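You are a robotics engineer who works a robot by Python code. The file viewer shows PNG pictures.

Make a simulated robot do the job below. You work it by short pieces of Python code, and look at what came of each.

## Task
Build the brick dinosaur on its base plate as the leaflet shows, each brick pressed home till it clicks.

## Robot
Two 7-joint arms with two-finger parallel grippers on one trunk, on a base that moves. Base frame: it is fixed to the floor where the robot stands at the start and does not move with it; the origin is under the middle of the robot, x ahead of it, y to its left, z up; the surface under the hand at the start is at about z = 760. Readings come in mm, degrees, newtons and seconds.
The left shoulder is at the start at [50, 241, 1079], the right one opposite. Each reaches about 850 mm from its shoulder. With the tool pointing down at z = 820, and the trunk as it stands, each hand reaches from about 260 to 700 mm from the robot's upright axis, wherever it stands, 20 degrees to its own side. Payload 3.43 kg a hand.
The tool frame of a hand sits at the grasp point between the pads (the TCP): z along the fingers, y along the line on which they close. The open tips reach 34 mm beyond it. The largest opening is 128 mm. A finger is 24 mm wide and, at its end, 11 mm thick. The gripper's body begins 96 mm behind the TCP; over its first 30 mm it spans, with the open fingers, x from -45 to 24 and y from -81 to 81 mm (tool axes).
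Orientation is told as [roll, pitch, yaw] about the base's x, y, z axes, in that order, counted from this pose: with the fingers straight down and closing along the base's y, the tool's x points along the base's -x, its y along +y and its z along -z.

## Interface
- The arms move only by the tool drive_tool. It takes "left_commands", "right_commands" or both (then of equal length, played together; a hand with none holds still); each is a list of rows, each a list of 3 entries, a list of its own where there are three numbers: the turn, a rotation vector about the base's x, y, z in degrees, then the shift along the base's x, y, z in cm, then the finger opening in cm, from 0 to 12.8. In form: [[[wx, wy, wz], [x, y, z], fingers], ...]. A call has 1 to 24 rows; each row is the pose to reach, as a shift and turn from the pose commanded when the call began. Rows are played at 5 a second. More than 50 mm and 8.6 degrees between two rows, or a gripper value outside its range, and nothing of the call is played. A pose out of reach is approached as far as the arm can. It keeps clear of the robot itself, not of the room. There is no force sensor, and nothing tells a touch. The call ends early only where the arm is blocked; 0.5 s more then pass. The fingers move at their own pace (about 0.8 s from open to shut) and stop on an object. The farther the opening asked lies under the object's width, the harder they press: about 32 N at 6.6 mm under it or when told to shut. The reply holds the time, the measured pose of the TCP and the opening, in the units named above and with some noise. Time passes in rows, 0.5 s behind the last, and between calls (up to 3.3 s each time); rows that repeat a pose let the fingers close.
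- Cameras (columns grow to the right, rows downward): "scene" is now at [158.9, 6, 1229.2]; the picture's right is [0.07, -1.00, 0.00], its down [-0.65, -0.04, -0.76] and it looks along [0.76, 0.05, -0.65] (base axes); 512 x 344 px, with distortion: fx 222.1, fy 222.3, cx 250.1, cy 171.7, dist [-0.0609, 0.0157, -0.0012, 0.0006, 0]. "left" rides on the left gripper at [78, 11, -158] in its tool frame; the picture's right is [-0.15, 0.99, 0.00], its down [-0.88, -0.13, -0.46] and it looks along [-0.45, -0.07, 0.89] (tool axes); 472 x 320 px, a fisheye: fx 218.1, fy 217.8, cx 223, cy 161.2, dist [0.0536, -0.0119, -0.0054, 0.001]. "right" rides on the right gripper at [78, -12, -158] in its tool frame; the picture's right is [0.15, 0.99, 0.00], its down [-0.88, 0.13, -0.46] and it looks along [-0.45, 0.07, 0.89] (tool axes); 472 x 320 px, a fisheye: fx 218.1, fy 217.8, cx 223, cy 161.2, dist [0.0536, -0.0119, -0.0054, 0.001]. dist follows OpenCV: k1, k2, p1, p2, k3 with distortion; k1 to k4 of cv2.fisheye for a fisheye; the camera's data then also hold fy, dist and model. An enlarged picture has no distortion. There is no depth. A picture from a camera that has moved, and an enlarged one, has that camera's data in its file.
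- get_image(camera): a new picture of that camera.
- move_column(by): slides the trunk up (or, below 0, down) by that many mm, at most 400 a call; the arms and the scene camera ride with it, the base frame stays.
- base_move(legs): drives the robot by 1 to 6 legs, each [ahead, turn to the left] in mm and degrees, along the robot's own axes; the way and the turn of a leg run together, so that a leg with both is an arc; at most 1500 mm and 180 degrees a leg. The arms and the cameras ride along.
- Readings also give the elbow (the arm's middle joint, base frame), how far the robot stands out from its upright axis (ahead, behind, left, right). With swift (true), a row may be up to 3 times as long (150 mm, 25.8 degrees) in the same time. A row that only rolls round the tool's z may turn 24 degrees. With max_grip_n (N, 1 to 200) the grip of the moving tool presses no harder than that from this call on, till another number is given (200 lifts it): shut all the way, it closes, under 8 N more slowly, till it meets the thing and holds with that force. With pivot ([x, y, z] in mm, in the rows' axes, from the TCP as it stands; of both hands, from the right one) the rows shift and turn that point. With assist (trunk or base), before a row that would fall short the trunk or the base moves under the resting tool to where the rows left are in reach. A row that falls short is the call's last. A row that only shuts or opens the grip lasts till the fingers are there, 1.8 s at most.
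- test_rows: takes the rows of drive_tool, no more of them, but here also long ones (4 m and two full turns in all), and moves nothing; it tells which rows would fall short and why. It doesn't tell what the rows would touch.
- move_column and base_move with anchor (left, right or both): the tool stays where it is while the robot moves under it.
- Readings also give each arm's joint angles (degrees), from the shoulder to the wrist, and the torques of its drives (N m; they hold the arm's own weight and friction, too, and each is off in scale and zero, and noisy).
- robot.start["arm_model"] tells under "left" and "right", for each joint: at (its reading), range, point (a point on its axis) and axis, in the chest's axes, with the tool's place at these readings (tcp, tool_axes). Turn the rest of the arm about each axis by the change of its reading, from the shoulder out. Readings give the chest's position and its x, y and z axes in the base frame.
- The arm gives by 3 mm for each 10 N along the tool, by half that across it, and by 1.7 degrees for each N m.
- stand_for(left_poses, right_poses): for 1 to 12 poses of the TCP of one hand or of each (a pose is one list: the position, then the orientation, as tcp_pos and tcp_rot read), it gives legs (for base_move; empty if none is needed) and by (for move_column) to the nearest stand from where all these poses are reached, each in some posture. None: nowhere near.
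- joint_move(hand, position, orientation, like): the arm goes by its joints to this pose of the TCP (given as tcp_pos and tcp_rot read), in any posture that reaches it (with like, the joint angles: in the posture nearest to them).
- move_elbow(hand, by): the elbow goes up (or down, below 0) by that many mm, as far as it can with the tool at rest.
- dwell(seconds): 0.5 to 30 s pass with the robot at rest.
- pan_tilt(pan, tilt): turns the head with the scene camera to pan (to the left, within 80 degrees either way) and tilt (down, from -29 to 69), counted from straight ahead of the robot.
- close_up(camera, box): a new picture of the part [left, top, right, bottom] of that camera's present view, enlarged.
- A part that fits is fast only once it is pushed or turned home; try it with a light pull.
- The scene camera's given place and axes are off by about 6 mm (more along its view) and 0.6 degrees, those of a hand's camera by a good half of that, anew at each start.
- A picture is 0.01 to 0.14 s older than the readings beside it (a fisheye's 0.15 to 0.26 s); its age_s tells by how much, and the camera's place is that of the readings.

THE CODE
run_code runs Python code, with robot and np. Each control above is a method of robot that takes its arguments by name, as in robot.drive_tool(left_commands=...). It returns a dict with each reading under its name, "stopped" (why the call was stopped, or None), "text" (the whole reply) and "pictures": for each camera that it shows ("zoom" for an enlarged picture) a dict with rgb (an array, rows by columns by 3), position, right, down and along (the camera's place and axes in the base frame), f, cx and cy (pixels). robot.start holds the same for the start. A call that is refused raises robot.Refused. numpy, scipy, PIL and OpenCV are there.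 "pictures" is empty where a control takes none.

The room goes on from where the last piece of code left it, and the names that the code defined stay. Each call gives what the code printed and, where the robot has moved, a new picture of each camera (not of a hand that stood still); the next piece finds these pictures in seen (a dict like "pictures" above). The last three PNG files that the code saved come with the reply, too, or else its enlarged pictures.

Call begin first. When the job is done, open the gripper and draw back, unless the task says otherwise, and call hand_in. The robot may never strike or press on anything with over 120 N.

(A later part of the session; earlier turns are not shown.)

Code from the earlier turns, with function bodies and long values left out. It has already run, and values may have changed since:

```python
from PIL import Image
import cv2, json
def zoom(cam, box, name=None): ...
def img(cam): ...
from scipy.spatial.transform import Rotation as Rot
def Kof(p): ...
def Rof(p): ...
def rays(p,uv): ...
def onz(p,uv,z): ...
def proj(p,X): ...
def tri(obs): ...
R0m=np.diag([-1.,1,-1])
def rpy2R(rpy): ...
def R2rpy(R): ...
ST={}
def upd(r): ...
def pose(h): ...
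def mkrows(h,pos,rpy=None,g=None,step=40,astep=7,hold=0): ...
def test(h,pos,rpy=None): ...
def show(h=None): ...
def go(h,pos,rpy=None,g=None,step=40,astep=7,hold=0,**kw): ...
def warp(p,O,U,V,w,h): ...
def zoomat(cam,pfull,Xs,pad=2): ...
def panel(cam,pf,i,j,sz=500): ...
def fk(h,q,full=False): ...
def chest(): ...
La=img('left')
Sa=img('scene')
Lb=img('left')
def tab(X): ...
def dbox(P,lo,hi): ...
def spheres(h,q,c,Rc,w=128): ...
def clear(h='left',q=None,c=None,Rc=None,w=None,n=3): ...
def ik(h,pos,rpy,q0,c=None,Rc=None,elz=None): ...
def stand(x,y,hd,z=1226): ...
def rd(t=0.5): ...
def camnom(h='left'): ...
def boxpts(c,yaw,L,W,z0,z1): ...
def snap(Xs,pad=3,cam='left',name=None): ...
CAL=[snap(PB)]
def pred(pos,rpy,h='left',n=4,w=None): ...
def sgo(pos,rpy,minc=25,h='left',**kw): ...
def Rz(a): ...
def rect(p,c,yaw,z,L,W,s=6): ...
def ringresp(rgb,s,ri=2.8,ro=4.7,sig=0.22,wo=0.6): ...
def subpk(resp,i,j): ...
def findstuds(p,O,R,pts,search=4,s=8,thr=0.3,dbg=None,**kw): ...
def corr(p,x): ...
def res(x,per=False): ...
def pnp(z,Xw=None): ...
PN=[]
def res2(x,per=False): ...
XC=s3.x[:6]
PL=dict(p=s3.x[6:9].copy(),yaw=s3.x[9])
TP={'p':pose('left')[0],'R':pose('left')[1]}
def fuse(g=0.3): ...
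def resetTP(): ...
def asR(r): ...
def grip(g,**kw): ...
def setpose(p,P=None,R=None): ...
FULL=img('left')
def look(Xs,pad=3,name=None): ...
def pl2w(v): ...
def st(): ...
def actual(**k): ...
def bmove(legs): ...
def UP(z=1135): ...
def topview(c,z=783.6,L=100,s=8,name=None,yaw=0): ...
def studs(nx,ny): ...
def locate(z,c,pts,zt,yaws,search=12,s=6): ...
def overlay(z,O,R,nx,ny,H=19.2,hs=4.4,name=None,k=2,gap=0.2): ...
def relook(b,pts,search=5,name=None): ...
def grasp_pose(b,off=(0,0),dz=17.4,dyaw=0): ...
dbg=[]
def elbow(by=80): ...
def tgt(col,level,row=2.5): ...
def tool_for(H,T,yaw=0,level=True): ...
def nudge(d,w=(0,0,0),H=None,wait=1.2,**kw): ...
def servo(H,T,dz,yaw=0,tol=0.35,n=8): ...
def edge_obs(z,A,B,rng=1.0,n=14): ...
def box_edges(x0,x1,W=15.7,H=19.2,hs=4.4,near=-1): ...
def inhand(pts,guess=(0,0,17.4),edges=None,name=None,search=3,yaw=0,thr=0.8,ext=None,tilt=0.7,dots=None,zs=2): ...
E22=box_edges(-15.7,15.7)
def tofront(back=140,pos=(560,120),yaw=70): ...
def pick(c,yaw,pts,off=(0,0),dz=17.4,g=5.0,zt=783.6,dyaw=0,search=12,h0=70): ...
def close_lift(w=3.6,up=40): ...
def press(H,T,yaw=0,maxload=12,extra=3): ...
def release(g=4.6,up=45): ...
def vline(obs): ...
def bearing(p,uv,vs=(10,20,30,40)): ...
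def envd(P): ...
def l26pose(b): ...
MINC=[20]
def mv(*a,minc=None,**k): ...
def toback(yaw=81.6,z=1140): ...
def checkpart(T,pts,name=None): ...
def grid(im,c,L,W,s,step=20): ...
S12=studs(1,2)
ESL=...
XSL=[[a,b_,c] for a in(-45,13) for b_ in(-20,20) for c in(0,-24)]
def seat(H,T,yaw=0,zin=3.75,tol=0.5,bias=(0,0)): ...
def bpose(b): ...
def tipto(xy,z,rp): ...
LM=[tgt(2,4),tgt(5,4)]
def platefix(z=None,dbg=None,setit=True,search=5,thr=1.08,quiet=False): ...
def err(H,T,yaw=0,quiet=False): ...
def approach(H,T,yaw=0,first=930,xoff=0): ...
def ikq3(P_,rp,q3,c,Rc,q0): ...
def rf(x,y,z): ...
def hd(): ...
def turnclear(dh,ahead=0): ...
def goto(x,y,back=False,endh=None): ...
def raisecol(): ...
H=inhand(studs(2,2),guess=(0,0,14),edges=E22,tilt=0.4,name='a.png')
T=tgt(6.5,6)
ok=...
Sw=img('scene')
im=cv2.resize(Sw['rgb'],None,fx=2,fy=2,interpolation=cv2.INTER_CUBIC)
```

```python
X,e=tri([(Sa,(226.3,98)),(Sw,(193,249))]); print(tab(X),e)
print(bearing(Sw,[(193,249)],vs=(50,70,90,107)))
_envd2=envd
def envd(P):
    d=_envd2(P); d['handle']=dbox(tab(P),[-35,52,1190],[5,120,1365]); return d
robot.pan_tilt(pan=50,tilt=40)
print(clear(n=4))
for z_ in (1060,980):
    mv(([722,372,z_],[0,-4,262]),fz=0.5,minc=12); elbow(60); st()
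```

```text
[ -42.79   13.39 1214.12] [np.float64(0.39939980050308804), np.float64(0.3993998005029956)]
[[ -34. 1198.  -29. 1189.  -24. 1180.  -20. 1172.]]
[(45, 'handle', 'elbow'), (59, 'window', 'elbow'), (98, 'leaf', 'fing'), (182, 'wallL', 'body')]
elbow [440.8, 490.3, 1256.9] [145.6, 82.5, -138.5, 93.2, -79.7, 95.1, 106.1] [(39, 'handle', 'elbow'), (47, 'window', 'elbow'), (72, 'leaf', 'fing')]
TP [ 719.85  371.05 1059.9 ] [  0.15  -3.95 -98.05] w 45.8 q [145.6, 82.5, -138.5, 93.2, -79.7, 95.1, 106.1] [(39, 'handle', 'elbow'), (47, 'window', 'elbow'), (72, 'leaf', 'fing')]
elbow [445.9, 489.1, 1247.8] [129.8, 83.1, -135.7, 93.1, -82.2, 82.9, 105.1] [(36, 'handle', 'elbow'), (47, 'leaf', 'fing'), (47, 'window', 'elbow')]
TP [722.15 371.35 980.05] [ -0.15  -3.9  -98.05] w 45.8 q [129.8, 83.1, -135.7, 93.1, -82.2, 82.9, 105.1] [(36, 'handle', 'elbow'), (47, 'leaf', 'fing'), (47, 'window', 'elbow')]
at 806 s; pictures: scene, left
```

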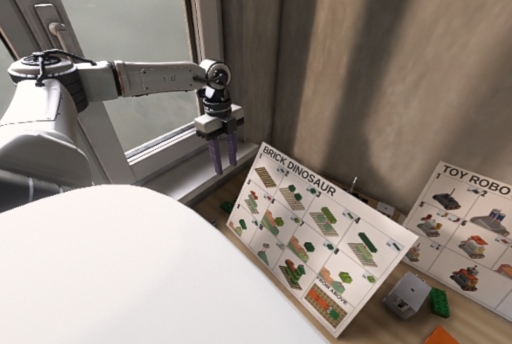

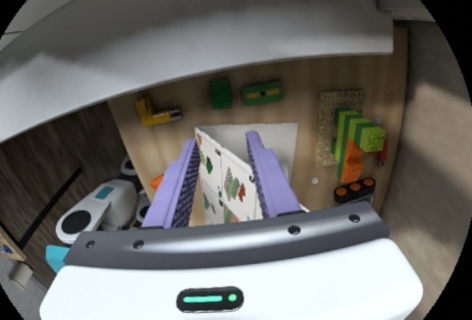

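```python
Lac=corr(La,XC); Lbc=corr(Lb,XC)
print('sill/frame',tab(onz(Lac,[(406,150),(402,100),(397,215)],880)),tab(onz(Lbc,[(408,150),(403,100)],880)))
print('mullion foot',[ (tab(x[0]),x[1]) for x in [tri([(Lac,(410.5,140)),(Lbc,(416.5,176))]),tri([(Lac,(420,122)),(Lbc,(428,156))])]])
Sx=img('scene'); zh=zoom('scene',[0,0,130,110],'a.png')
print(tri([(Sa,(226.3,98)),(Sx,(70,57))]), bearing(Sx,[(70,57),(57,8)],vs=(20,50,70,90)))
```

```text
sill/frame [[ -50.9    94.77  880.  ]
 [-163.66   81.13  880.  ]
 [ 103.92   90.16  880.  ]] [[-124.46   82.55  880.  ]
 [-228.47   75.67  880.  ]]
mullion foot [(array([-74.77,  69.88, 920.22]), [np.float64(0.31710996104174083), np.float64(0.3171099610417651)]), (array([-112.7 ,   79.24,  940.88]), [np.float64(1.1764114024200942), np.float64(1.1764114024198202)])]
(array([ 479.99,  474.17, 1265.14]), [np.float64(36.18527962489655), np.float64(36.18527962489629)]) [[ -36. 1289.  -30. 1284.  -26. 1281.  -22. 1278.]
 [ -23. 1361.  -16. 1360.  -12. 1359.   -7. 1359.]]
at 806 s; pictures: a.png
```

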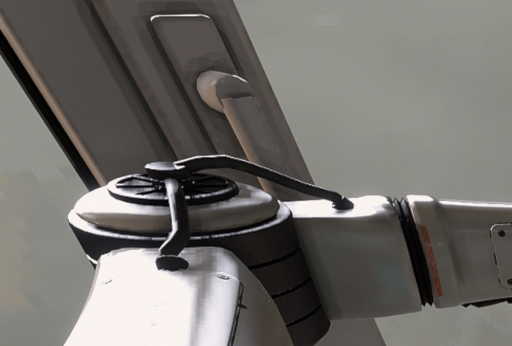

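```python
def envd(P):
    d=_envd2(P); t=tab(P); d['handle']=dbox(t,[-55,10,1200],[-15,120,1345]); d['window']=np.minimum(dbox(t,[-900,95,0],[900,300,2500]),np.minimum(dbox(t,[-130,68,0],[20,300,2500]),dbox(t,[-900,68,0],[900,300,1000]))); return d
print(clear(n=4),pose('left')[0]-TP['p'],ST['left_joint torques'],ST['chest position'])
for stn in [(204,-12,-16),(165,-1,-16),(127,10,-16),(150,-50,-16),(150,-50,-8),(200,-70,-16)]:
    c,Rc=stand(*stn,ST['chest position'][2]); o=[]
    for z_ in (1140,980,900,797):
        q,e=ikq3([722,374,z_],[0,-4,262],-122,c,Rc,np.array(ST['left_joint angles']))
        o.append((z_,round(e),round(q[3]),[x for x in clear('left',q,c,Rc,w=42,n=9) if x[1] in('handle',)][0][0]))
    print(stn,o)
```

```text
[(-8, 'handle', 'elbow'), (30, 'window', 'elbow'), (47, 'leaf', 'fing'), (87, 'sill', 'fing')] [-0.25 -0.75 -0.15] [8.85, -7.53, 6.92, -0.39, -0.01, -0.02, 0.03] [201.3, -11.7, 1225.0]
(204, -12, -16) [(1140, 0, 87, -11), (980, 0, 94, -8), (900, 0, 91, -14), (797, 0, 82, -10)]
(165, -1, -16) [(1140, 0, 78, 4), (980, 0, 85, -1), (900, 0, 82, -6), (797, 0, 73, 5)]
(127, 10, -16) [(1140, 0, 67, 22), (980, 0, 75, 11), (900, 0, 72, 9), (797, 0, 62, 25)]
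(150, -50, -16) [(1140, 0, 66, 52), (980, 0, 74, 44), (900, 0, 72, 44), (797, 0, 61, 59)]
(150, -50, -8) [(1140, 0, 57, 69), (980, 0, 66, 53), (900, 0, 63, 54), (797, 0, 51, 74)]
(200, -70, -16) [(1140, 0, 78, 39), (980, 0, 85, 39), (900, 0, 83, 36), (797, 0, 73, 45)]
at 806 s; pictures: none, as the robot has not moved
```

```python
bmove([[-55,0]]); print(clear(n=3))
mv(([680,350,1060],None),([680,250,1150],None),fz=0.7,minc=5); st()
mv((rf(480,20,1150),[0,0,200]),fz=0.7); raisecol(); st()
goto(70,-45,back=True); goto(152,-58,endh=-10); st()
```

```text
base [148.7   1.5 -15.9] [(3, 'handle', 'fore'), (25, 'window', 'elbow'), (76, 'leaf', 'fing')]
[(3, 'handle', 'fore'), (25, 'window', 'elbow'), (76, 'leaf', 'fing')]
TP [ 681.89  248.32 1149.51] [ -0.28  -3.74 -98.08] w 45.8 q [133.7, 61.8, -119.2, 90.7, -67.2, 98.2, 123.6] [(22, 'handle', 'elbow'), (75, 'window', 'elbow'), (106, 'leaf', 'fing')]
TP [ 616.78 -109.39 1150.  ] [   0.14   -0.07 -159.86] w 45.8 q [118.3, 9.9, -101.8, 74.2, -61.6, 91.6, 97.7] [(112, 'leaf', 'fing'), (270, 'handle', 'elbow'), (324, 'window', 'elbow')]
turn 46.5 drive -91 (105, 'leaf', 'fing')
big reading difference [ 4.77 -3.6   0.9 ] [ 0.12  0.1  -0.14]
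base [ 67.1 -43.9  31.4] [(193, 'handle', 'cam'), (213, 'window', 'elbow'), (276, 'leaf', 'fing')]
turn -40.8 drive 86 (104, 'leaf', 'fing')
base [155.6 -59.8 -10.4] [(107, 'leaf', 'fing'), (299, 'handle', 'elbow'), (326, 'back', 'cam')]
(106, 'leaf', 'fing')
base [155.6 -59.8 -10. ] [(106, 'leaf', 'fing'), (297, 'handle', 'elbow'), (326, 'back', 'cam')]
TP [ 631.87 -125.87 1150.06] [  -0.01   -0.01 -154.08] w 45.8 q [118.2, 9.8, -101.8, 74.1, -61.6, 91.7, 97.7] [(106, 'leaf', 'fing'), (297, 'handle', 'elbow'), (326, 'back', 'cam')]
at 823 s; pictures: scene, right, left
```

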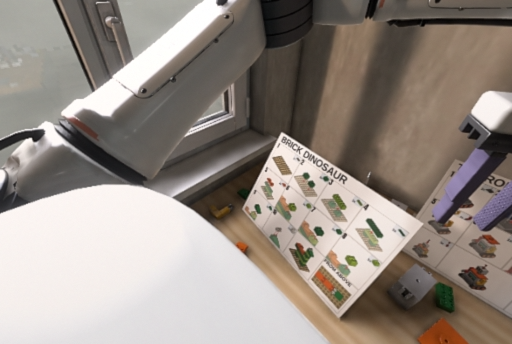

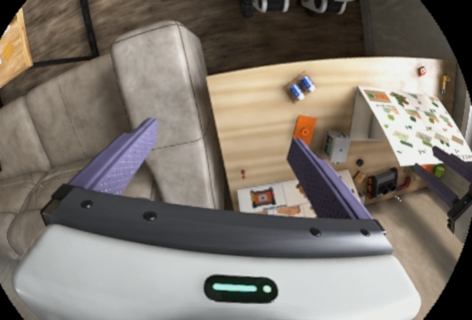

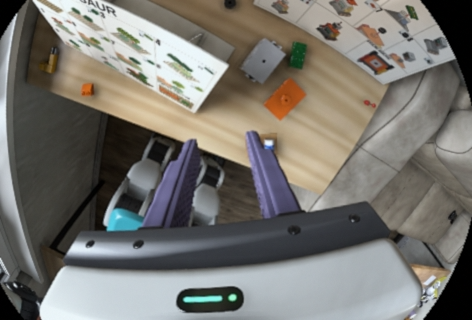

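```python
MINC[0]=12
mv(([680,250,1150],[0,0,230]),([720,365,1140],[0,-4,262]),fz=0.7); st()
mv(([722,374,1000],None),fz=0.5); elbow(60); st()
mv(([722,376,890],None),g=3.9,fz=0); rd(1.2); fuse(0.8); st()
b=relook(dict(free=np.array([720,361.7,262,783.])),S12,search=6)
_=look(boxpts([735,370],0,150,130,760,790),name='a.png')
```

```text
TP [ 719.37  364.23 1141.33] [ -0.07  -3.86 -97.86] w 45.8 q [122.0, 61.7, -111.9, 62.1, -76.1, 102.7, 91.6] [(66, 'handle', 'elbow'), (92, 'window', 'cam'), (104, 'leaf', 'fing')]
elbow [429.2, 404.7, 1302.0] [125.2, 60.9, -144.7, 68.7, -61.9, 75.7, 87.8] [(54, 'leaf', 'fing'), (66, 'handle', 'elbow'), (82, 'window', 'cam')]
TP [ 721.65  374.05 1000.8 ] [ -0.04  -3.78 -97.88] w 45.8 q [125.2, 60.9, -144.7, 68.7, -61.9, 75.7, 87.8] [(54, 'leaf', 'fing'), (66, 'handle', 'elbow'), (82, 'window', 'cam')]
TP [722.16 377.12 889.6 ] [ -0.01  -3.8  -97.98] w 38.4 q [96.8, 63.5, -122.1, 64.0, -71.0, 68.5, 87.2] [(29, 'leaf', 'body'), (45, 'sill', 'fing'), (57, 'handle', 'elbow')]
brick [719.78 363.49 262.18 783.3 ] sc 1.21
at 832 s; pictures: scene, left, a.png
```

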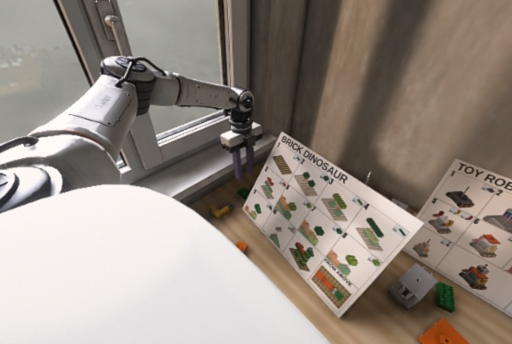

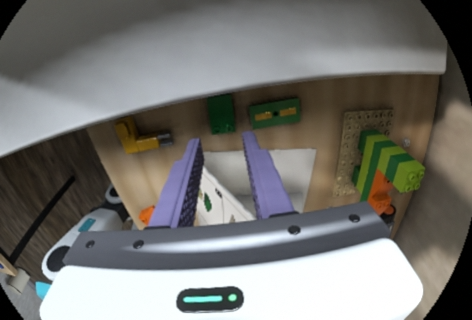

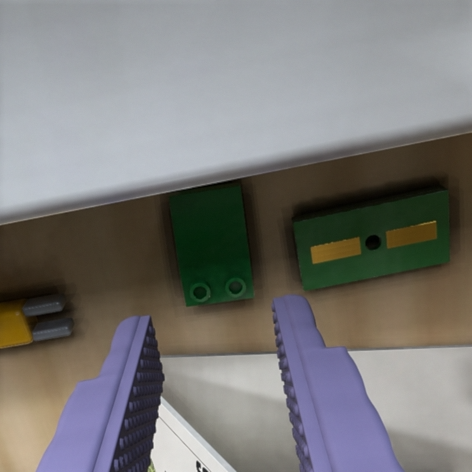

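```python
def spose(b):
    f=b['free']; R=rpy2R([0,-4,f[2]]); tip=np.array([f[0],f[1],f[3]-23.6+3.8])+Rz(f[2])@[-10,0,0]; return tip-34*R[:,2],R
P,R=spose(b); mv((P+[0,0,28],R),fz=0,step=20); rd(1.2); b=relook(b,S12); st()
P,R=spose(b); mv((P,R),fz=0,step=10); rd(1.2); b=relook(b,S12); P,R=spose(b); print(P-TP['p']); st()
_=look(boxpts([735,370],0,110,90,760,790),name='a.png')
```

```text
brick [718.19 363.31 262.22 783.87] sc 1.08
TP [721.46 375.75 825.41] [  0.    -4.   -97.82] w 38.4 q [86.2, 59.1, -120.8, 57.4, -67.4, 61.0, 83.9] [(23, 'leaf', 'body'), (43, 'sill', 'fing'), (52, 'window', 'cam')]
brick [718.55 363.43 262.32 783.68] sc 1.02
[ 0.34  0.13 -0.18]
TP [719.87 375.57 797.98] [  0.    -4.   -97.78] w 38.4 q [81.7, 57.2, -120.0, 54.3, -65.7, 58.2, 82.2] [(19, 'leaf', 'body'), (31, 'sill', 'body'), (52, 'window', 'cam')]
at 837 s; pictures: scene, left, a.png
```

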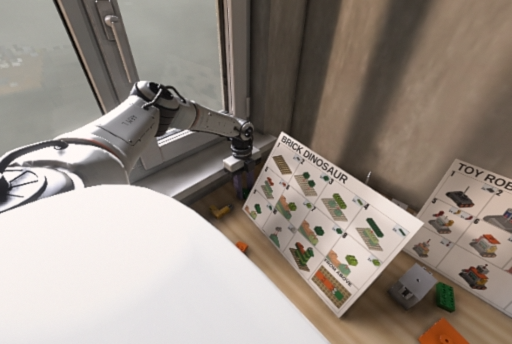

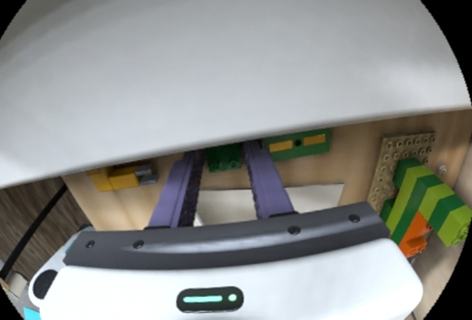

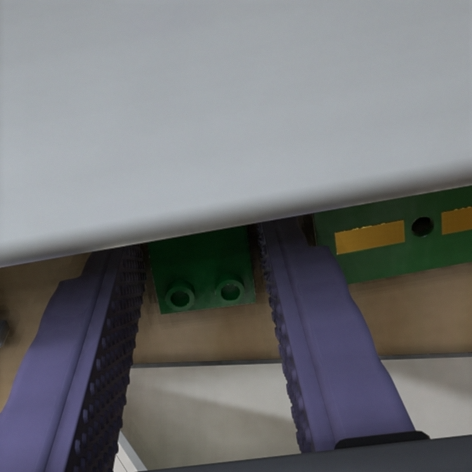

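```python
f=b['free']; g_t=TP['R'].T@(np.r_[f[:2],f[3]]-TP['p']); g_R=TP['R'].T@Rz(f[2]); print(g_t,Rot.from_matrix(g_R@R0m.T).as_rotvec(degrees=True))
grip(3.4); grip(0); rd(0.5); print(ST['left_grip_width'])
mv((TP['p']+[0,0,60],None),fz=0,step=15); mv(([722,374,1000],None),([720,365,1145],None),fz=0.5); st()
mv(([660,200,1150],None),fz=0.5); mv((rf(480,20,1150),[0,-4,220]),fz=0.7); rd(1); st()
def inhand2(pts,guess,B0,edges,ext,name=None,tilt=0.4,zs=0.6,thr=0.8,dots=None):
    global R0m
    keep=R0m
    try:
        R0m=B0; return inhand(pts,guess=guess,edges=edges,ext=ext,name=name,tilt=tilt,zs=zs,thr=thr,dots=dots)
    finally: R0m=keep
B0=Rot.from_rotvec([0,Rot.from_matrix(g_R@R0m.T).as_rotvec(degrees=True)[1],0],degrees=True).as_matrix()@R0m
H=inhand2(S12,(g_t[0],0,g_t[2]),B0,ESL,XSL,name='a.png')
```

```text
[-11.17   0.34  15.12] [-0.   4.  -0.1]
30.6
TP [ 721.05  365.25 1144.  ] [ -0.1   -4.05 -97.84] w 30.6 q [121.7, 61.4, -111.7, 61.0, -76.0, 103.0, 90.8] [(68, 'handle', 'elbow'), (91, 'window', 'cam'), (110, 'leaf', 'fing')]
TP [ 632.77 -123.77 1148.6 ] [   0.14   -4.07 -140.07] w 30.6 q [116.7, 12.0, -100.8, 73.9, -59.9, 91.0, 110.1] [(101, 'leaf', 'fing'), (286, 'handle', 'elbow'), (329, 'back', 'cam')]
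in hand [-11.56   0.04  15.74  -0.01  -0.43  -0.45] sc min 1.02 n 2 edge res [ 0.1   0.02 -0.12 -0.2  -0.34 -0.01] w 30.6
at 848 s; pictures: scene, left, a.png
```

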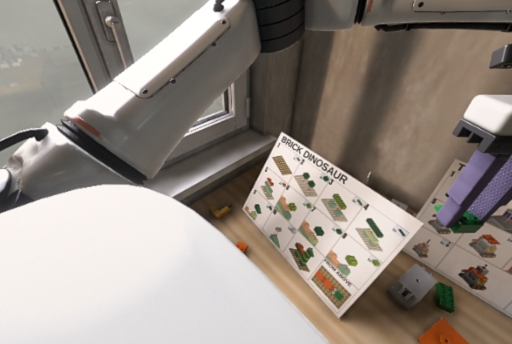

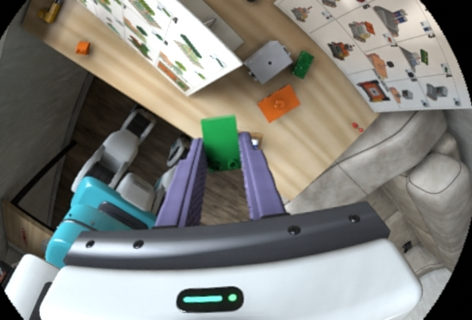

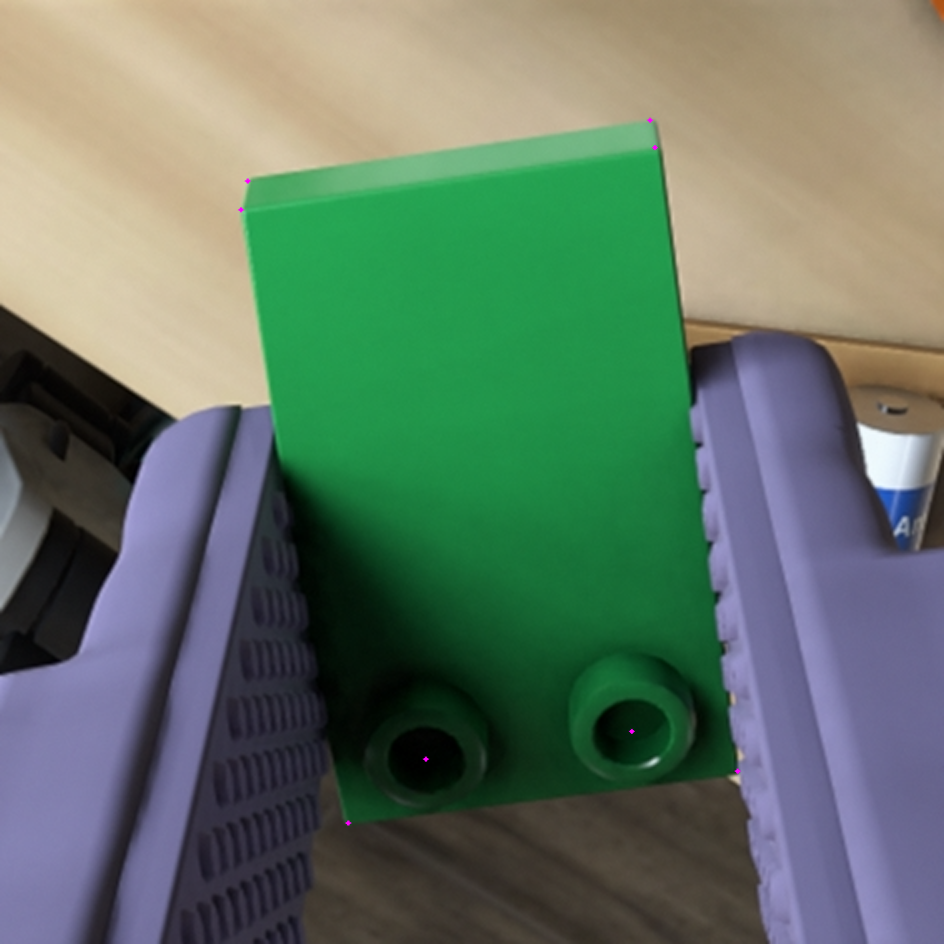

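```python
raisecol(); goto(100,42,back=True); goto(297,97,endh=-35); st()
MINC[0]=15
mv(([800,50,1150],[0,-4,240]),([930,220,1145],[0,-4,261.6]),([935,255,1050],None),fz=0.7); st()
ESL2=ESL+[([-39.7,s_*15.7,-17.2],[-24,s_*15.7,-10.9]) for s_ in(-1,1)]
H=inhand2(S12,(g_t[0],0,g_t[2]),B0,ESL2,XSL,name='a.png')
rd(1); dbg=[]; platefix(dbg=dbg,search=7); Image.fromarray(dbg[0]).save('b.png')
```

```text
turn -51.4 drive -116 (101, 'leaf', 'fing')
base [102.3  36.9 -61. ] [(317, 'leaf', 'elbow'), (383, 'handle', 'upper'), (429, 'window', 'upper')]
turn 78.2 drive 204 (-12, 'handle', 'elbow')
Traceback (most recent call last):
  File "code105", line 2, in <module>
    raisecol(); goto(100,42,back=True); goto(297,97,endh=-35); st()
                                        ~~~~^^^^^^^^^^^^^^^^^
  File "code91", line 14, in goto
    if m[0]<30: raise Exception('base move too near')
                ^^^^^^^^^^^^^^^^^^^^^^^^^^^^^^^^^^^^^
Exception: base move too near
at 853 s; pictures: scene, right, left
```

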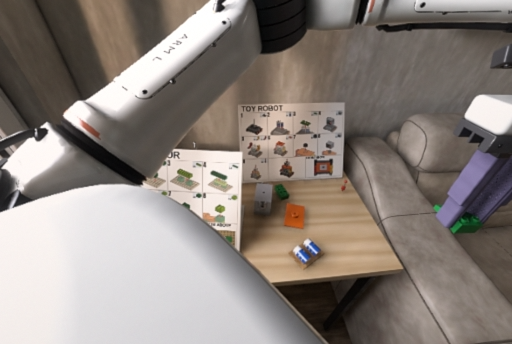

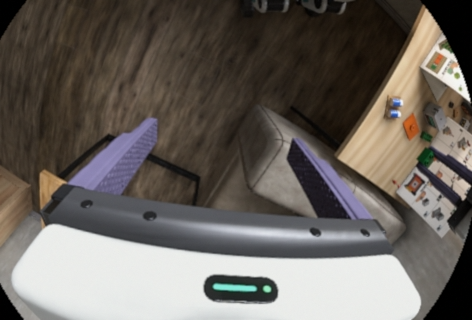

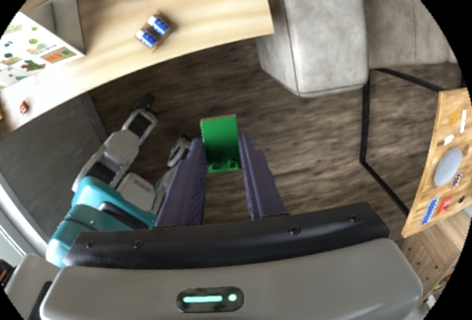

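```python
mv((rf(450,-70,1170),None),fz=0.7); elbow(50); raisecol(); st(); show('right')
goto(297,97,endh=-35); st()
MINC[0]=15
mv(([800,50,1150],[0,-4,240]),([930,220,1145],[0,-4,261.6]),([935,255,1050],None),fz=0.7); st()
ESL2=ESL+[([-39.7,s_*15.7,-17.2],[-24,s_*15.7,-10.9]) for s_ in(-1,1)]
rd(1); H=inhand2(S12,(g_t[0],0,g_t[2]),B0,ESL2,XSL,name='a.png')
dbg=[]; platefix(dbg=dbg,search=7); Image.fromarray(dbg[0]).save('b.png')
```

```text
elbow [401.7, -124.9, 1420.1] [131.1, -6.8, -118.6, 63.6, -35.0, 83.3, 106.5] [(383, 'handle', 'upper'), (395, 'leaf', 'upper'), (429, 'window', 'upper')]
TP [ 257.11 -390.53 1170.56] [  0.11  -4.   168.89] w 30.6 q [131.1, -6.8, -118.6, 63.6, -35.0, 83.3, 106.5] [(383, 'handle', 'upper'), (395, 'leaf', 'upper'), (429, 'window', 'upper')]
right [-44.0, -466.5, 1246.0] [-0.2, 0.1, -75.9] w 128.0 q [146.1, 63.7, -112.9, 97.9, -61.8, 114.6, -129.8] el [-281.3, -331.5, 1348.3]
t 854.7 base [102.3, 36.9, -61.0] chest [99.5, 38.1, 1223.8] stopped None
turn 78.2 drive 204 (97, 'leaf', 'fing')
big reading difference [ 5.14  5.35 -1.26] [0.04 0.1  0.1 ]
base [294.4  89.2  15.5] [(97, 'leaf', 'fing'), (117, 'handle', 'elbow'), (159, 'window', 'elbow')]
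(97, 'leaf', 'fing')
base [296.2  91.9 -33.7] [(149, 'leaf', 'fing'), (201, 'handle', 'upper'), (259, 'window', 'upper')]
TP [ 633.11 -217.16 1170.26] [   0.08   -4.   -163.78] w 30.6 q [130.9, -6.8, -118.4, 63.6, -35.2, 83.4, 106.5] [(149, 'leaf', 'fing'), (201, 'handle', 'upper'), (259, 'window', 'upper')]
TP [ 934.58  255.14 1051.4 ] [  0.07  -4.   -98.54] w 30.6 q [128.1, 75.0, -125.7, 87.6, -77.7, 89.5, 124.9] [(50, 'window', 'elbow'), (89, 'back', 'body'), (91, 'leaf', 'fing')]
in hand [-11.52   0.09  15.53   0.03  -0.15  -0.14] sc min 1.12 n 2 edge res [-0.01  0.15 -0.09 -0.12 -0.45 -0.45 -0.09 -0.08  0.1   0.11] w 30.6
platefix n (33, 0, 0.16) lm res [0.91 0.6  1.68 1.17] dP [1.21 0.23 1.1 ] dR [-0.11  0.3   0.01] vs reading [ 0.39 -0.13  0.5 ]
at 870 s; pictures: scene, right, left, a.png, b.png
```

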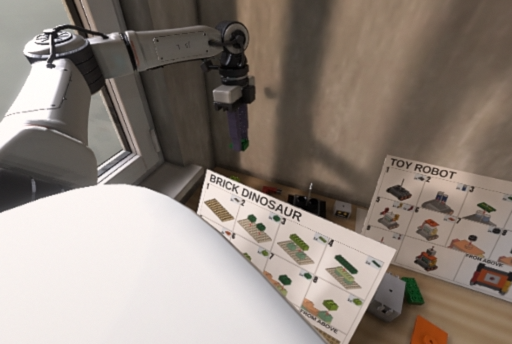

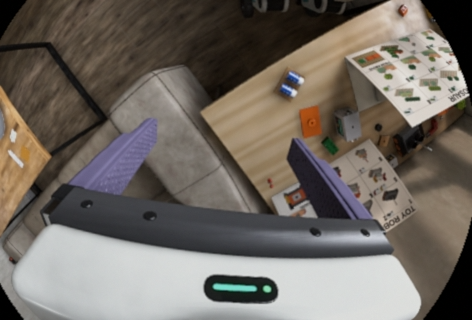

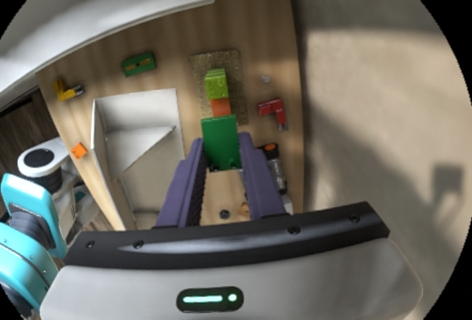

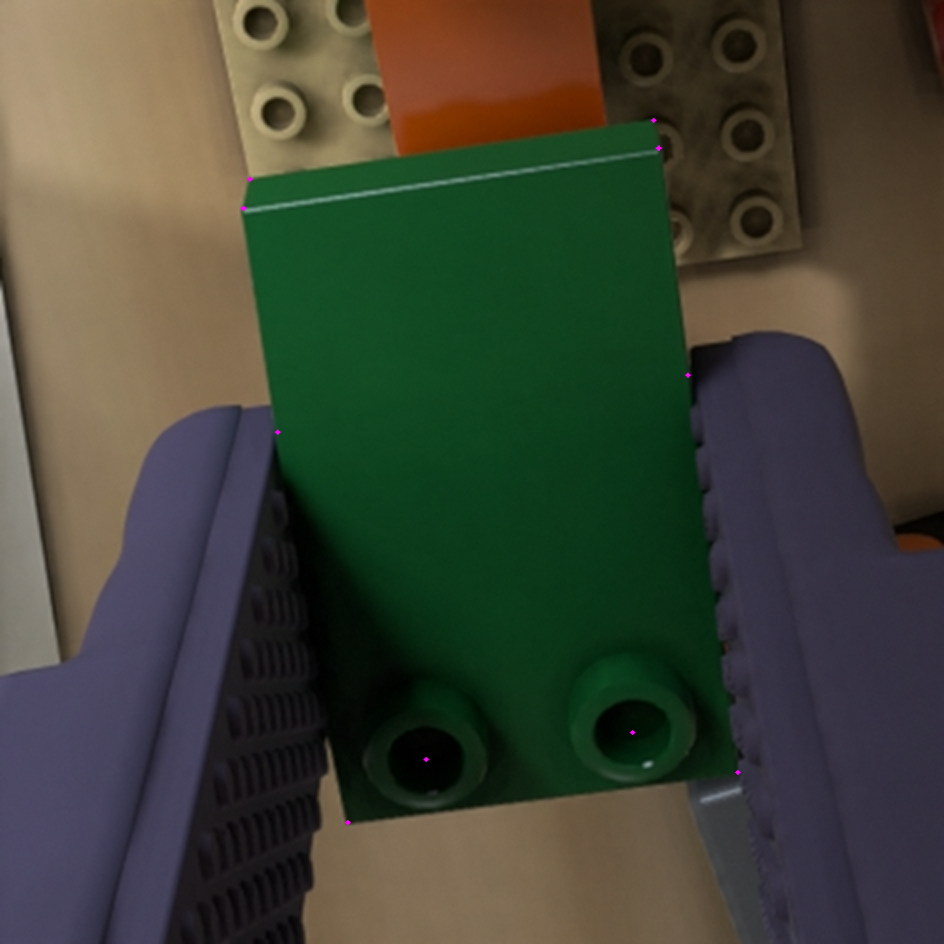

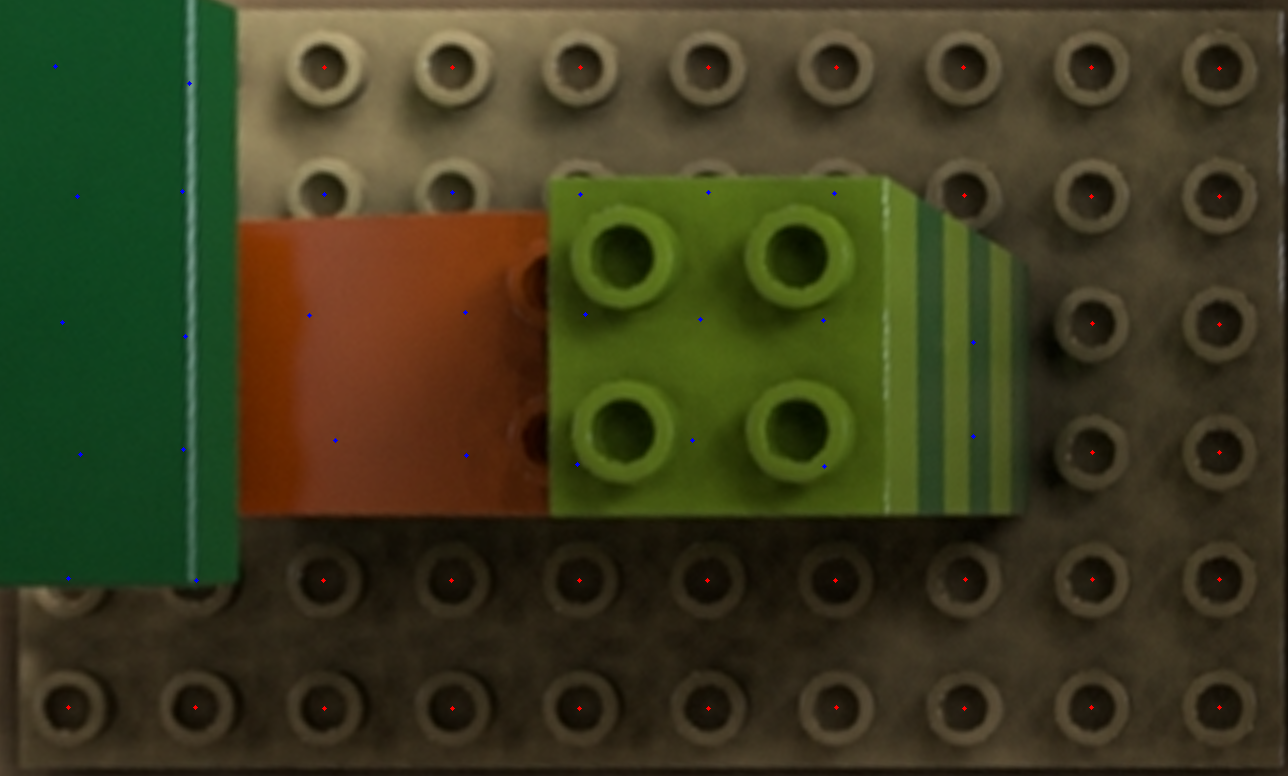

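```python
LMkeep=LM[:]; LM[:]=[]
T=tgt(6,7); P,R=tool_for(H,T,180)
mv((P+[0,-12,85],R),fz=0); elbow(100); rd(1.2); checkpart(tgt(6.5,6),studs(2,2))
approach(H,T,yaw=180,first=990)
ok=seat(H,T,yaw=180); print(ok); _=look(boxpts(pl2w(tgt(7,0)),81.6,120,100,765,900),name='a.png'); st()
```

```text
elbow [699.2, 470.6, 1281.1] [136.0, 75.2, -143.8, 88.5, -76.0, 79.4, 121.9] [(46, 'window', 'elbow'), (75, 'wallL', 'cam'), (77, 'leaf', 'body')]
part off by [ 0.17 -0.56  0.06  0.14] height if centred [-0.89] n 2 / 4 per stud [-0.8 -1. ]
elbow [696.2, 478.4, 1271.8] [135.4, 77.5, -144.0, 88.1, -77.6, 79.0, 120.1] [(39, 'window', 'elbow'), (60, 'wallL', 'cam'), (67, 'leaf', 'body')]
platefix n (24, 0, 0.13) lm res [] dP [-0.27 -0.33  0.14] dR [-0.18  0.16  0.07] vs reading [ 0.19 -0.97  0.04]
platefix n (23, 0, 0.15) lm res [] dP [-0.99 -1.09 -1.82] dR [-0.02 -0.09 -0.04] vs reading [-0.31 -0.48 -0.44]
platefix n (22, 0, 0.12) lm res [] dP [ 0.04 -0.7  -0.46] dR [ 0.16 -0.02  0.19] vs reading [-0.68 -0.79 -0.28]
TP [935.02 285.41 932.52] [  0.04  -3.69 -98.35] w 30.6 q [122.2, 77.2, -139.1, 87.4, -78.9, 70.9, 120.4] [(39, 'leaf', 'body'), (44, 'window', 'elbow'), (63, 'wallL', 'cam')]
err [-0.67 -0.2  13.51] rot [ 0.01 -0.17  0.18] cmd-actual [ 0.02  0.02 -0.01] n (22, 0, 0.12)
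err [-0.32 -0.16  6.53] rot [ 0.   -0.1   0.19] cmd-actual [0.26 0.16 0.5 ] n (23, 0, 0.13)
err [-0.38 -0.34  3.62] rot [ 0.06 -0.14  0.19] cmd-actual [0.33 0.35 0.07] n (23, 0, 0.14)
True
TP [934.94 286.03 922.7 ] [  0.04  -3.69 -98.35] w 30.6 q [116.0, 77.6, -133.8, 86.9, -80.1, 70.0, 120.5] [(39, 'leaf', 'body'), (45, 'window', 'elbow'), (63, 'wallL', 'cam')]
at 883 s; pictures: scene, left, a.png
```

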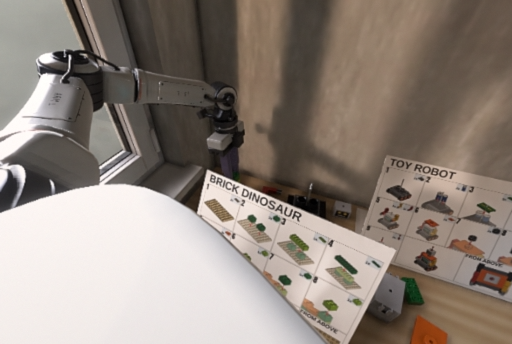

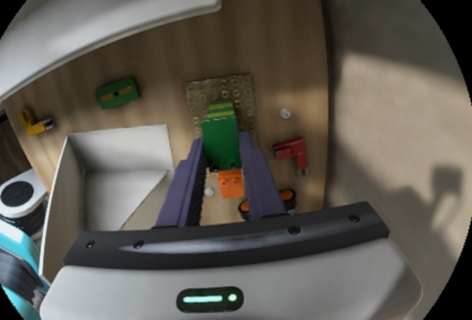

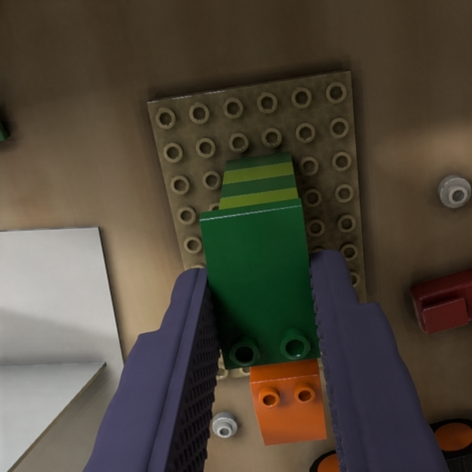

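```python
nudge([0.6,0,-1.2]); e,w=err(H,T,180)
if e[2]<3.5:
    ok=press(H,T,yaw=180,maxload=11); print(ok)
    H2=inhand2(S12,(g_t[0],0,g_t[2]),B0,ESL2,XSL,name='a.png'); err(H2,T,180)
```

```text
err [-0.65 -0.46  2.36] rot [ 0.11 -0.16  0.14] cmd-actual [1.21 0.5  0.12] n (23, 0, 0.15)
err [-0.59 -0.32  2.29] rot [-0.1  -0.14  0.18] cmd-actual [ 1.14  0.3  -2.8 ] n (22, 0, 0.13)
err [-0.39 -0.59  1.04] rot [-0.1  -0.02  0.15] cmd-actual [ 0.91  0.57 -4.52] n (22, 0, 0.12)
err [-0.39 -0.55 -0.4 ] rot [-0.17  0.07  0.18] cmd-actual [ 0.89  0.51 -6.06] n (21, 0, 0.11)
err [-0.38 -0.82 -0.56] rot [0.09 0.09 0.14] cmd-actual [ 0.88  0.85 -8.9 ] n (23, 0, 0.14)
home; load mm 9.4
True
in hand [-11.6    0.04  15.57   0.05   0.05   0.11] sc min 1.16 n 2 edge res [-0.01  0.07 -0.05 -0.05 -0.41 -0.37 -0.16 -0.12  0.18  0.22] w 30.6
err [-0.49 -0.75 -0.59] rot [ 0.08 -0.12 -0.1 ] cmd-actual [ 0.9   0.83 -8.9 ] n (23, 0, 0.14)
at 891 s; pictures: scene, left, a.png
```

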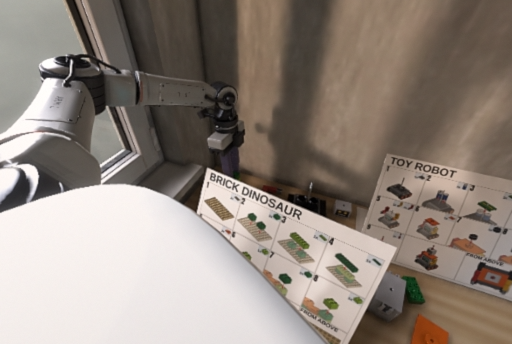

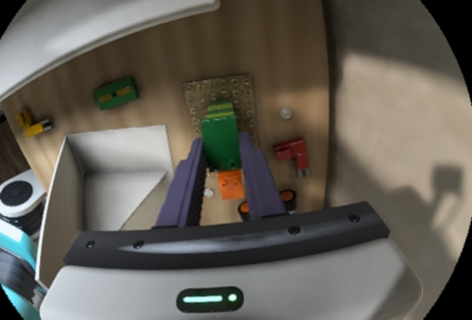

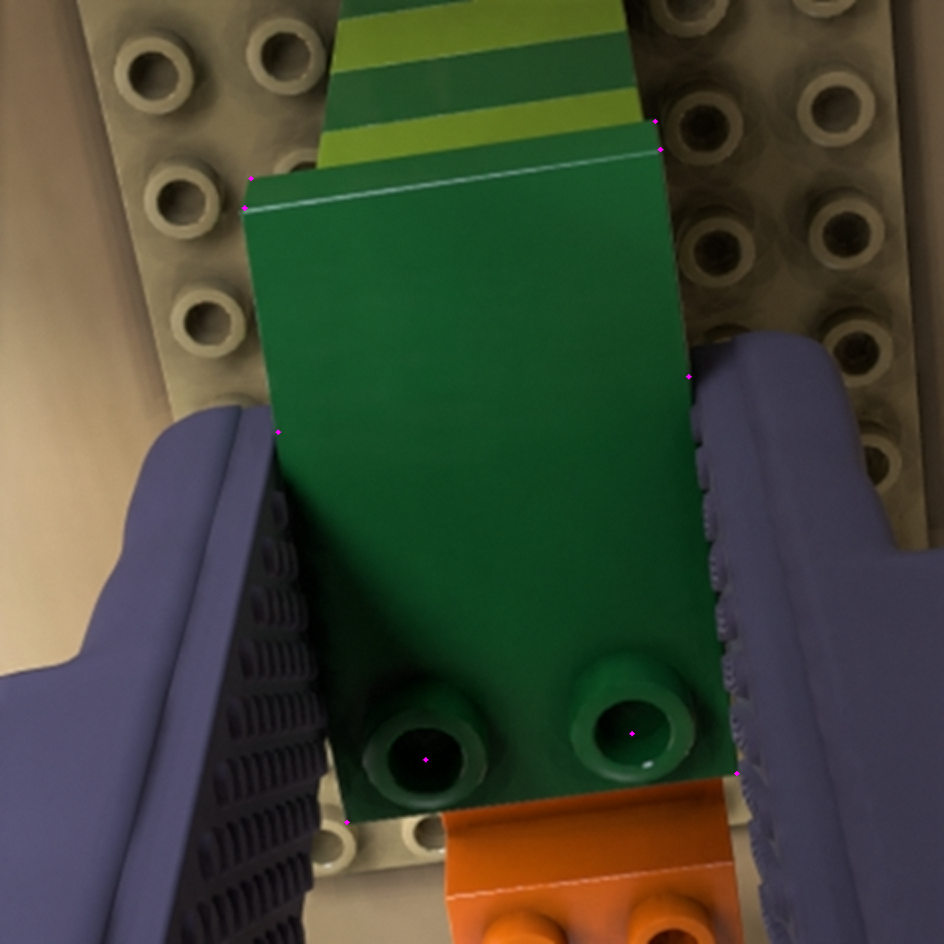

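```python
release(); checkpart(T,S12)
mv(([945,250,1040],[0,0,261.6]),([950,235,1040],[0,0,173]),([950,235,1040],[0,0,83]),fz=0.5); rd(1.2); LM[:]=LMkeep+[tgt(6,7)]; platefix(); checkpart(tgt(6,7),S12)
mv(([990,245,1020],[0,0,30]),([1020,250,960],[0,0,-7]),g=3.0,fz=0); elbow(80); rd(1.2); fuse(0.8); st()
zE=look(boxpts([1020,250],0,90,90,760,780),name='a.png')
eb=locate(zE,(1020,251),np.zeros((1,2)),772,[0],search=10); print(eb)
```

```text
platefix n (31, 0, 0.13) lm res [] dP [-0.13 -2.4   0.68] dR [-0.01  0.03  0.02] vs reading [-1.01 -1.67 -0.52]
part off by [ 0.45 -0.55  0.31  0.1 ] height if centred [-0.74] n 2 / 2 per stud [-0.7 -0.8]
platefix n (36, 5, 0.17) lm res [0.1  0.19 0.61 0.57 0.2  0.93] dP [ 0.11  0.36 -0.57] dR [-0.08 -0.22  0.15] vs reading [-0.59 -0.49 -0.72]
part off by [ 0.08 -0.01  0.03  0.01] height if centred [0.24] n 1 / 2 per stud [0.2]
elbow [759.2, 361.7, 1293.0] [115.0, 53.2, -145.4, 59.5, -58.0, 69.6, -160.1] [(29, 'back', 'wrist'), (123, 'wallL', 'fore'), (128, 'leaf', 'cam')]
TP [1021.44  250.4   959.68] [ 0.16 -0.08 -6.92] w 29.7 q [114.9, 53.3, -145.3, 59.5, -58.2, 69.7, -160.1] [(29, 'back', 'wrist'), (123, 'wallL', 'fore'), (128, 'leaf', 'cam')]
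{'sc': array([1.21], dtype=float32), 'p': array([1026.78,  250.46,  772.  ]), 'yaw': 0}
at 910 s; pictures: scene, left, a.png
```

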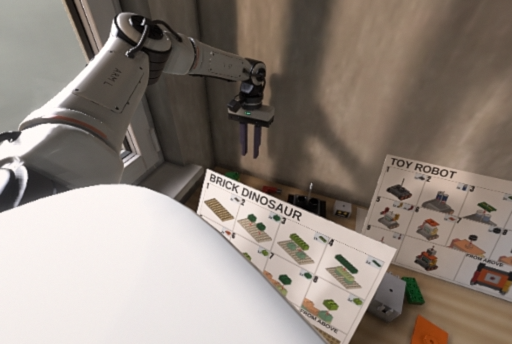

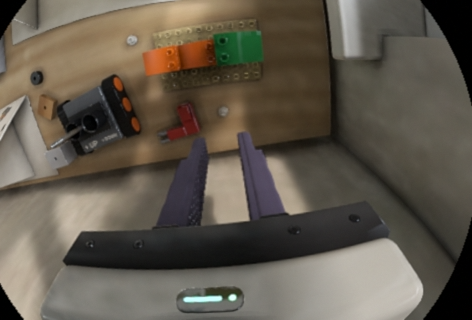

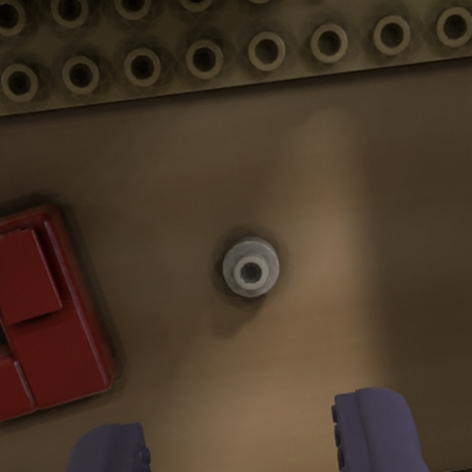

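```python
obs=[]
for c_,(t,R) in zip(CAL,PN):
    q=dict(c_); q['position']=pl2w(t); q['right'],q['down'],q['along']=(Rz(PL['yaw'])@R).T
    u=proj(q,[1026,250,772])[0]
    if u.min()<25 or u.max()>447: continue
    uv,sc,o=findstuds(q,np.array([1026,250,772.]),np.eye(3),np.zeros((1,2)),search=4)
    if sc[0]>1.0: obs.append((q,uv[0]))
XB,e=tri(obs); print(len(obs),XB,np.round(e,2), 'plate stud top',PL['p'][2])
mv(([XB[0],XB[1],860],None),fz=0,minc=12); rd(1.2); platefix(); st()
zE=look(boxpts(XB,0,50,50,760,780),name='a.png'); eb=locate(zE,XB[:2],np.zeros((1,2)),XB[2],[0],search=5); print(eb)
im=cv2.resize(zE['rgb'],None,fx=2,fy=2,interpolation=cv2.INTER_CUBIC).copy()
for r_,h_,col in [(7.7,-4.4,(255,0,0)),(7.7,759.1-XB[2],(0,0,255)),(4.7,0,(0,255,0))]:
    for a in np.radians(np.arange(0,360,15)):
        u=(proj(zE,eb['p']+[r_*np.cos(a),r_*np.sin(a),h_])[0]+.5)*2-.5; cv2.circle(im,(int(round(u[0])),int(round(u[1]))),1,col,-1)
Image.fromarray(im[250:700,250:700]).resize((900,900)).save('a.png')
```

```text
12 [1028.01  250.03  769.95] [0.07 0.04 0.02 0.09 0.02 0.04 0.05 0.04 0.01 0.04 0.08 0.02] plate stud top 769.8543057649817
platefix n (23, 4, 0.17) lm res [0.29 0.48 0.75 0.76 0.15 0.28] dP [-3.73  0.37 -0.1 ] dR [0.01 0.01 0.01] vs reading [-0.52 -1.69  0.1 ]
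TP [1024.28  250.41  859.9 ] [ 0.17 -0.06 -6.91] w 29.7 q [93.8, 53.7, -128.0, 52.4, -65.4, 64.7, -160.9] [(26, 'back', 'wrist'), (95, 'leaf', 'fore'), (117, 'sill', 'body')]
{'sc': array([1.26], dtype=float32), 'p': array([1026.59,  249.23,  769.95]), 'yaw': 0}
at 912 s; pictures: scene, left, a.png
```

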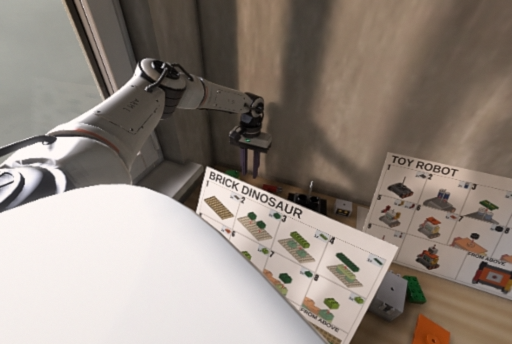

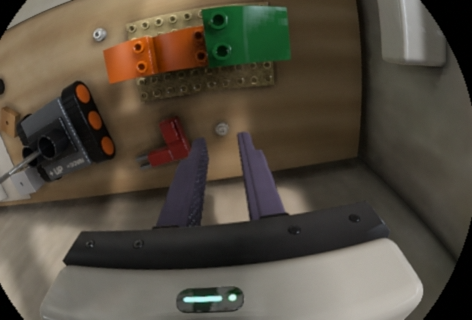

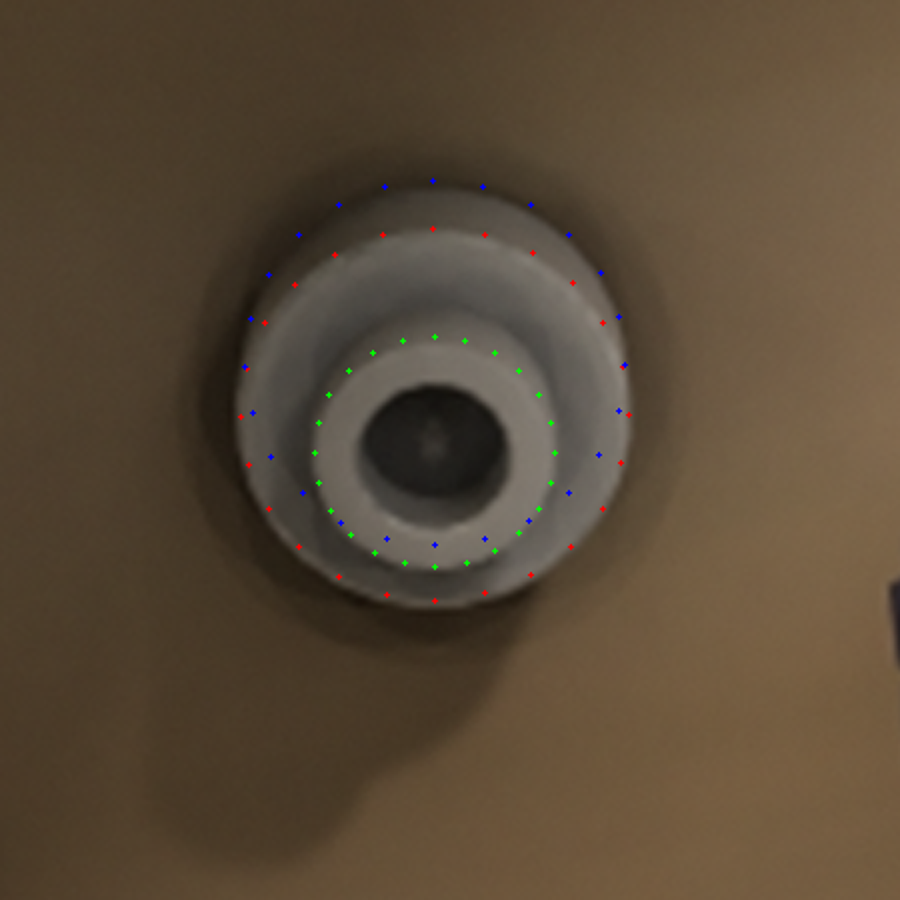

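```python
LM[:]=[]
Z1=np.zeros((1,2))
def eyefix(c,zt=769.95):
    P,R,q=platefix(setit=False,quiet=True)
    z=setpose(zoomat('left',setpose(FULL,P,R),boxpts(c,0,44,44,760,776),2),P,R)
    e=locate(z,c[:2],Z1,zt,[0],search=4); 
    print('actual',P,'cmd-actual',TP['p']-P,'n',PL['n'],'eye in tool',R.T@(e['p']-P),'sc',e['sc']); return e['p'],P,z
E=eb['p']
mv(([E[0],E[1],815],None),fz=0,minc=12,step=20); rd(1.2); E,P,z=eyefix(E); st()
mv((TP['p']+[E[0],E[1],799]-P,None),fz=0,minc=12,step=8); rd(1.2); E,P,z=eyefix(E)
mv((TP['p']+[E[0],E[1],795]-P,None),fz=0,minc=12,step=8); rd(1.2); E,P,z=eyefix(E); print(ST['left_joint torques'])
Image.fromarray(z['rgb']).save('a.png')
```

```text
actual [1027.32  247.67  814.68] cmd-actual [-0.74  1.55  0.32] n (24, 0, 0.12) eye in tool [ 0.94  1.47 44.74] sc [1.19]
TP [1026.59  249.23  815.  ] [ 0.17 -0.06 -6.91] w 29.7 q [83.4, 51.0, -119.3, 45.5, -67.5, 63.2, -163.0] [(23, 'back', 'wrist'), (62, 'leaf', 'fore'), (95, 'sill', 'body')]
actual [1027.41  250.63  798.68] cmd-actual [-1.73  0.34  0.64] n (23, 0, 0.1) eye in tool [ 0.61 -1.44 28.73] sc [1.16]
actual [1027.66  249.78  795.75] cmd-actual [-2.86 -0.05 -0.11] n (24, 0, 0.12) eye in tool [ 0.97 -0.63 25.8 ] sc [1.16]
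[14.52, 1.65, 3.75, -2.44, -0.01, -0.06, 0.03]
at 918 s; pictures: scene, left, a.png
```

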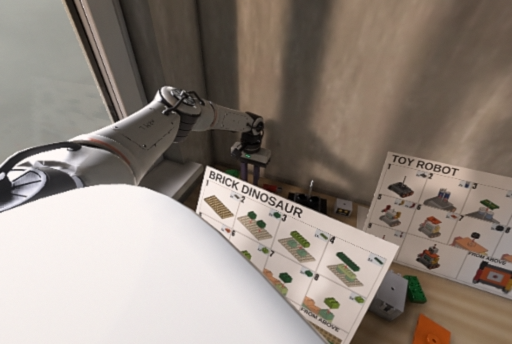

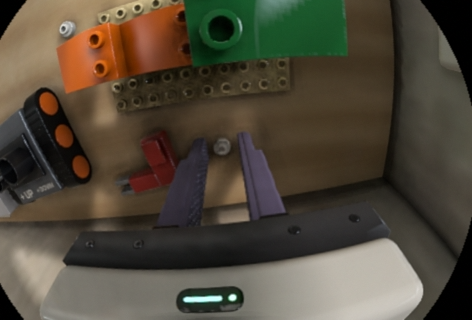

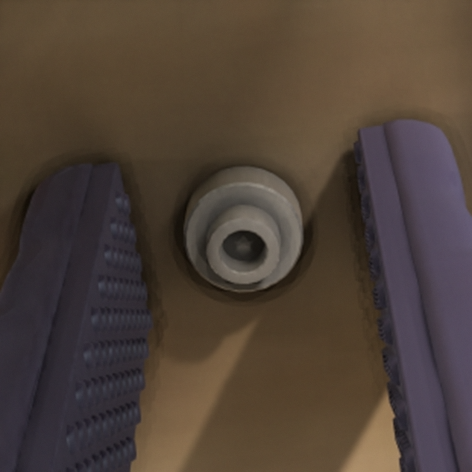

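```python
mv((TP['p']+[-0.5,0,-1.6],None),fz=0,minc=12); rd(1.5); E,P,z=eyefix(E); print(ST['left_joint torques'])
if P[2]>794.8:
    mv((TP['p']+[0,0,-0.8],None),fz=0,minc=12); rd(1.5); E,P,z=eyefix(E); print(ST['left_joint torques'])
print(grip(2.0)); print(grip(0,max_grip_n=20)); rd(1.2); print(ST['left_grip_width']); E,P,z=eyefix(E); ez=P[2]-769.95
mv((TP['p']+[0,0,25],None),fz=0,minc=12,step=8); rd(1.2); print(ST['left_grip_width'])
def eyehand(ez,name=None,x0=0):
    O=TP['p']+TP['R']@[x0,0,ez]; R=TP['R']@R0m
    z=look(O+np.array([[a,b_,c] for a in(-16,16) for b_ in(-16,16) for c in(0,-11)])@R.T,2)
    uv,sc,o=findstuds(z,O,R,Z1,search=3); X=O+R[:,:2]@o[0]; t=TP['R'].T@(X-TP['p']); print('eye in hand',t,sc)
    if name:
        im=cv2.resize(z['rgb'],None,fx=2,fy=2,interpolation=cv2.INTER_CUBIC).copy()
        for r_,h_,col in [(7.8,-4.4,(255,0,0)),(7.8,-10.8,(0,0,255)),(4.7,0,(0,255,0))]:
            for a in np.radians(np.arange(0,360,15)):
                u=(proj(z,X+R@[r_*np.cos(a),r_*np.sin(a),h_])[0]+.5)*2-.5; cv2.circle(im,(int(round(u[0])),int(round(u[1]))),2,col,-1)
        Image.fromarray(im).save(name)
    return dict(t=t,R=R0m.copy())
H=eyehand(ez,'a.png')
```

```text
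actual [1026.74  249.85  794.24] cmd-actual [-2.44 -0.13 -0.2 ] n (22, 0, 0.11) eye in tool [ 0.06 -0.55 24.28] sc [1.16]
[14.61, 1.37, 3.73, -2.39, -0.02, -0.07, 0.02]
19.8
15.0
14.9
actual [1026.74  249.83  794.23] cmd-actual [-2.44 -0.11 -0.2 ] n (22, 0, 0.12) eye in tool [-0.01  0.26 24.29] sc [1.05]
14.9
eye in hand [ 0.12  0.2  24.28] [0.96]
at 926 s; pictures: scene, left, a.png
```

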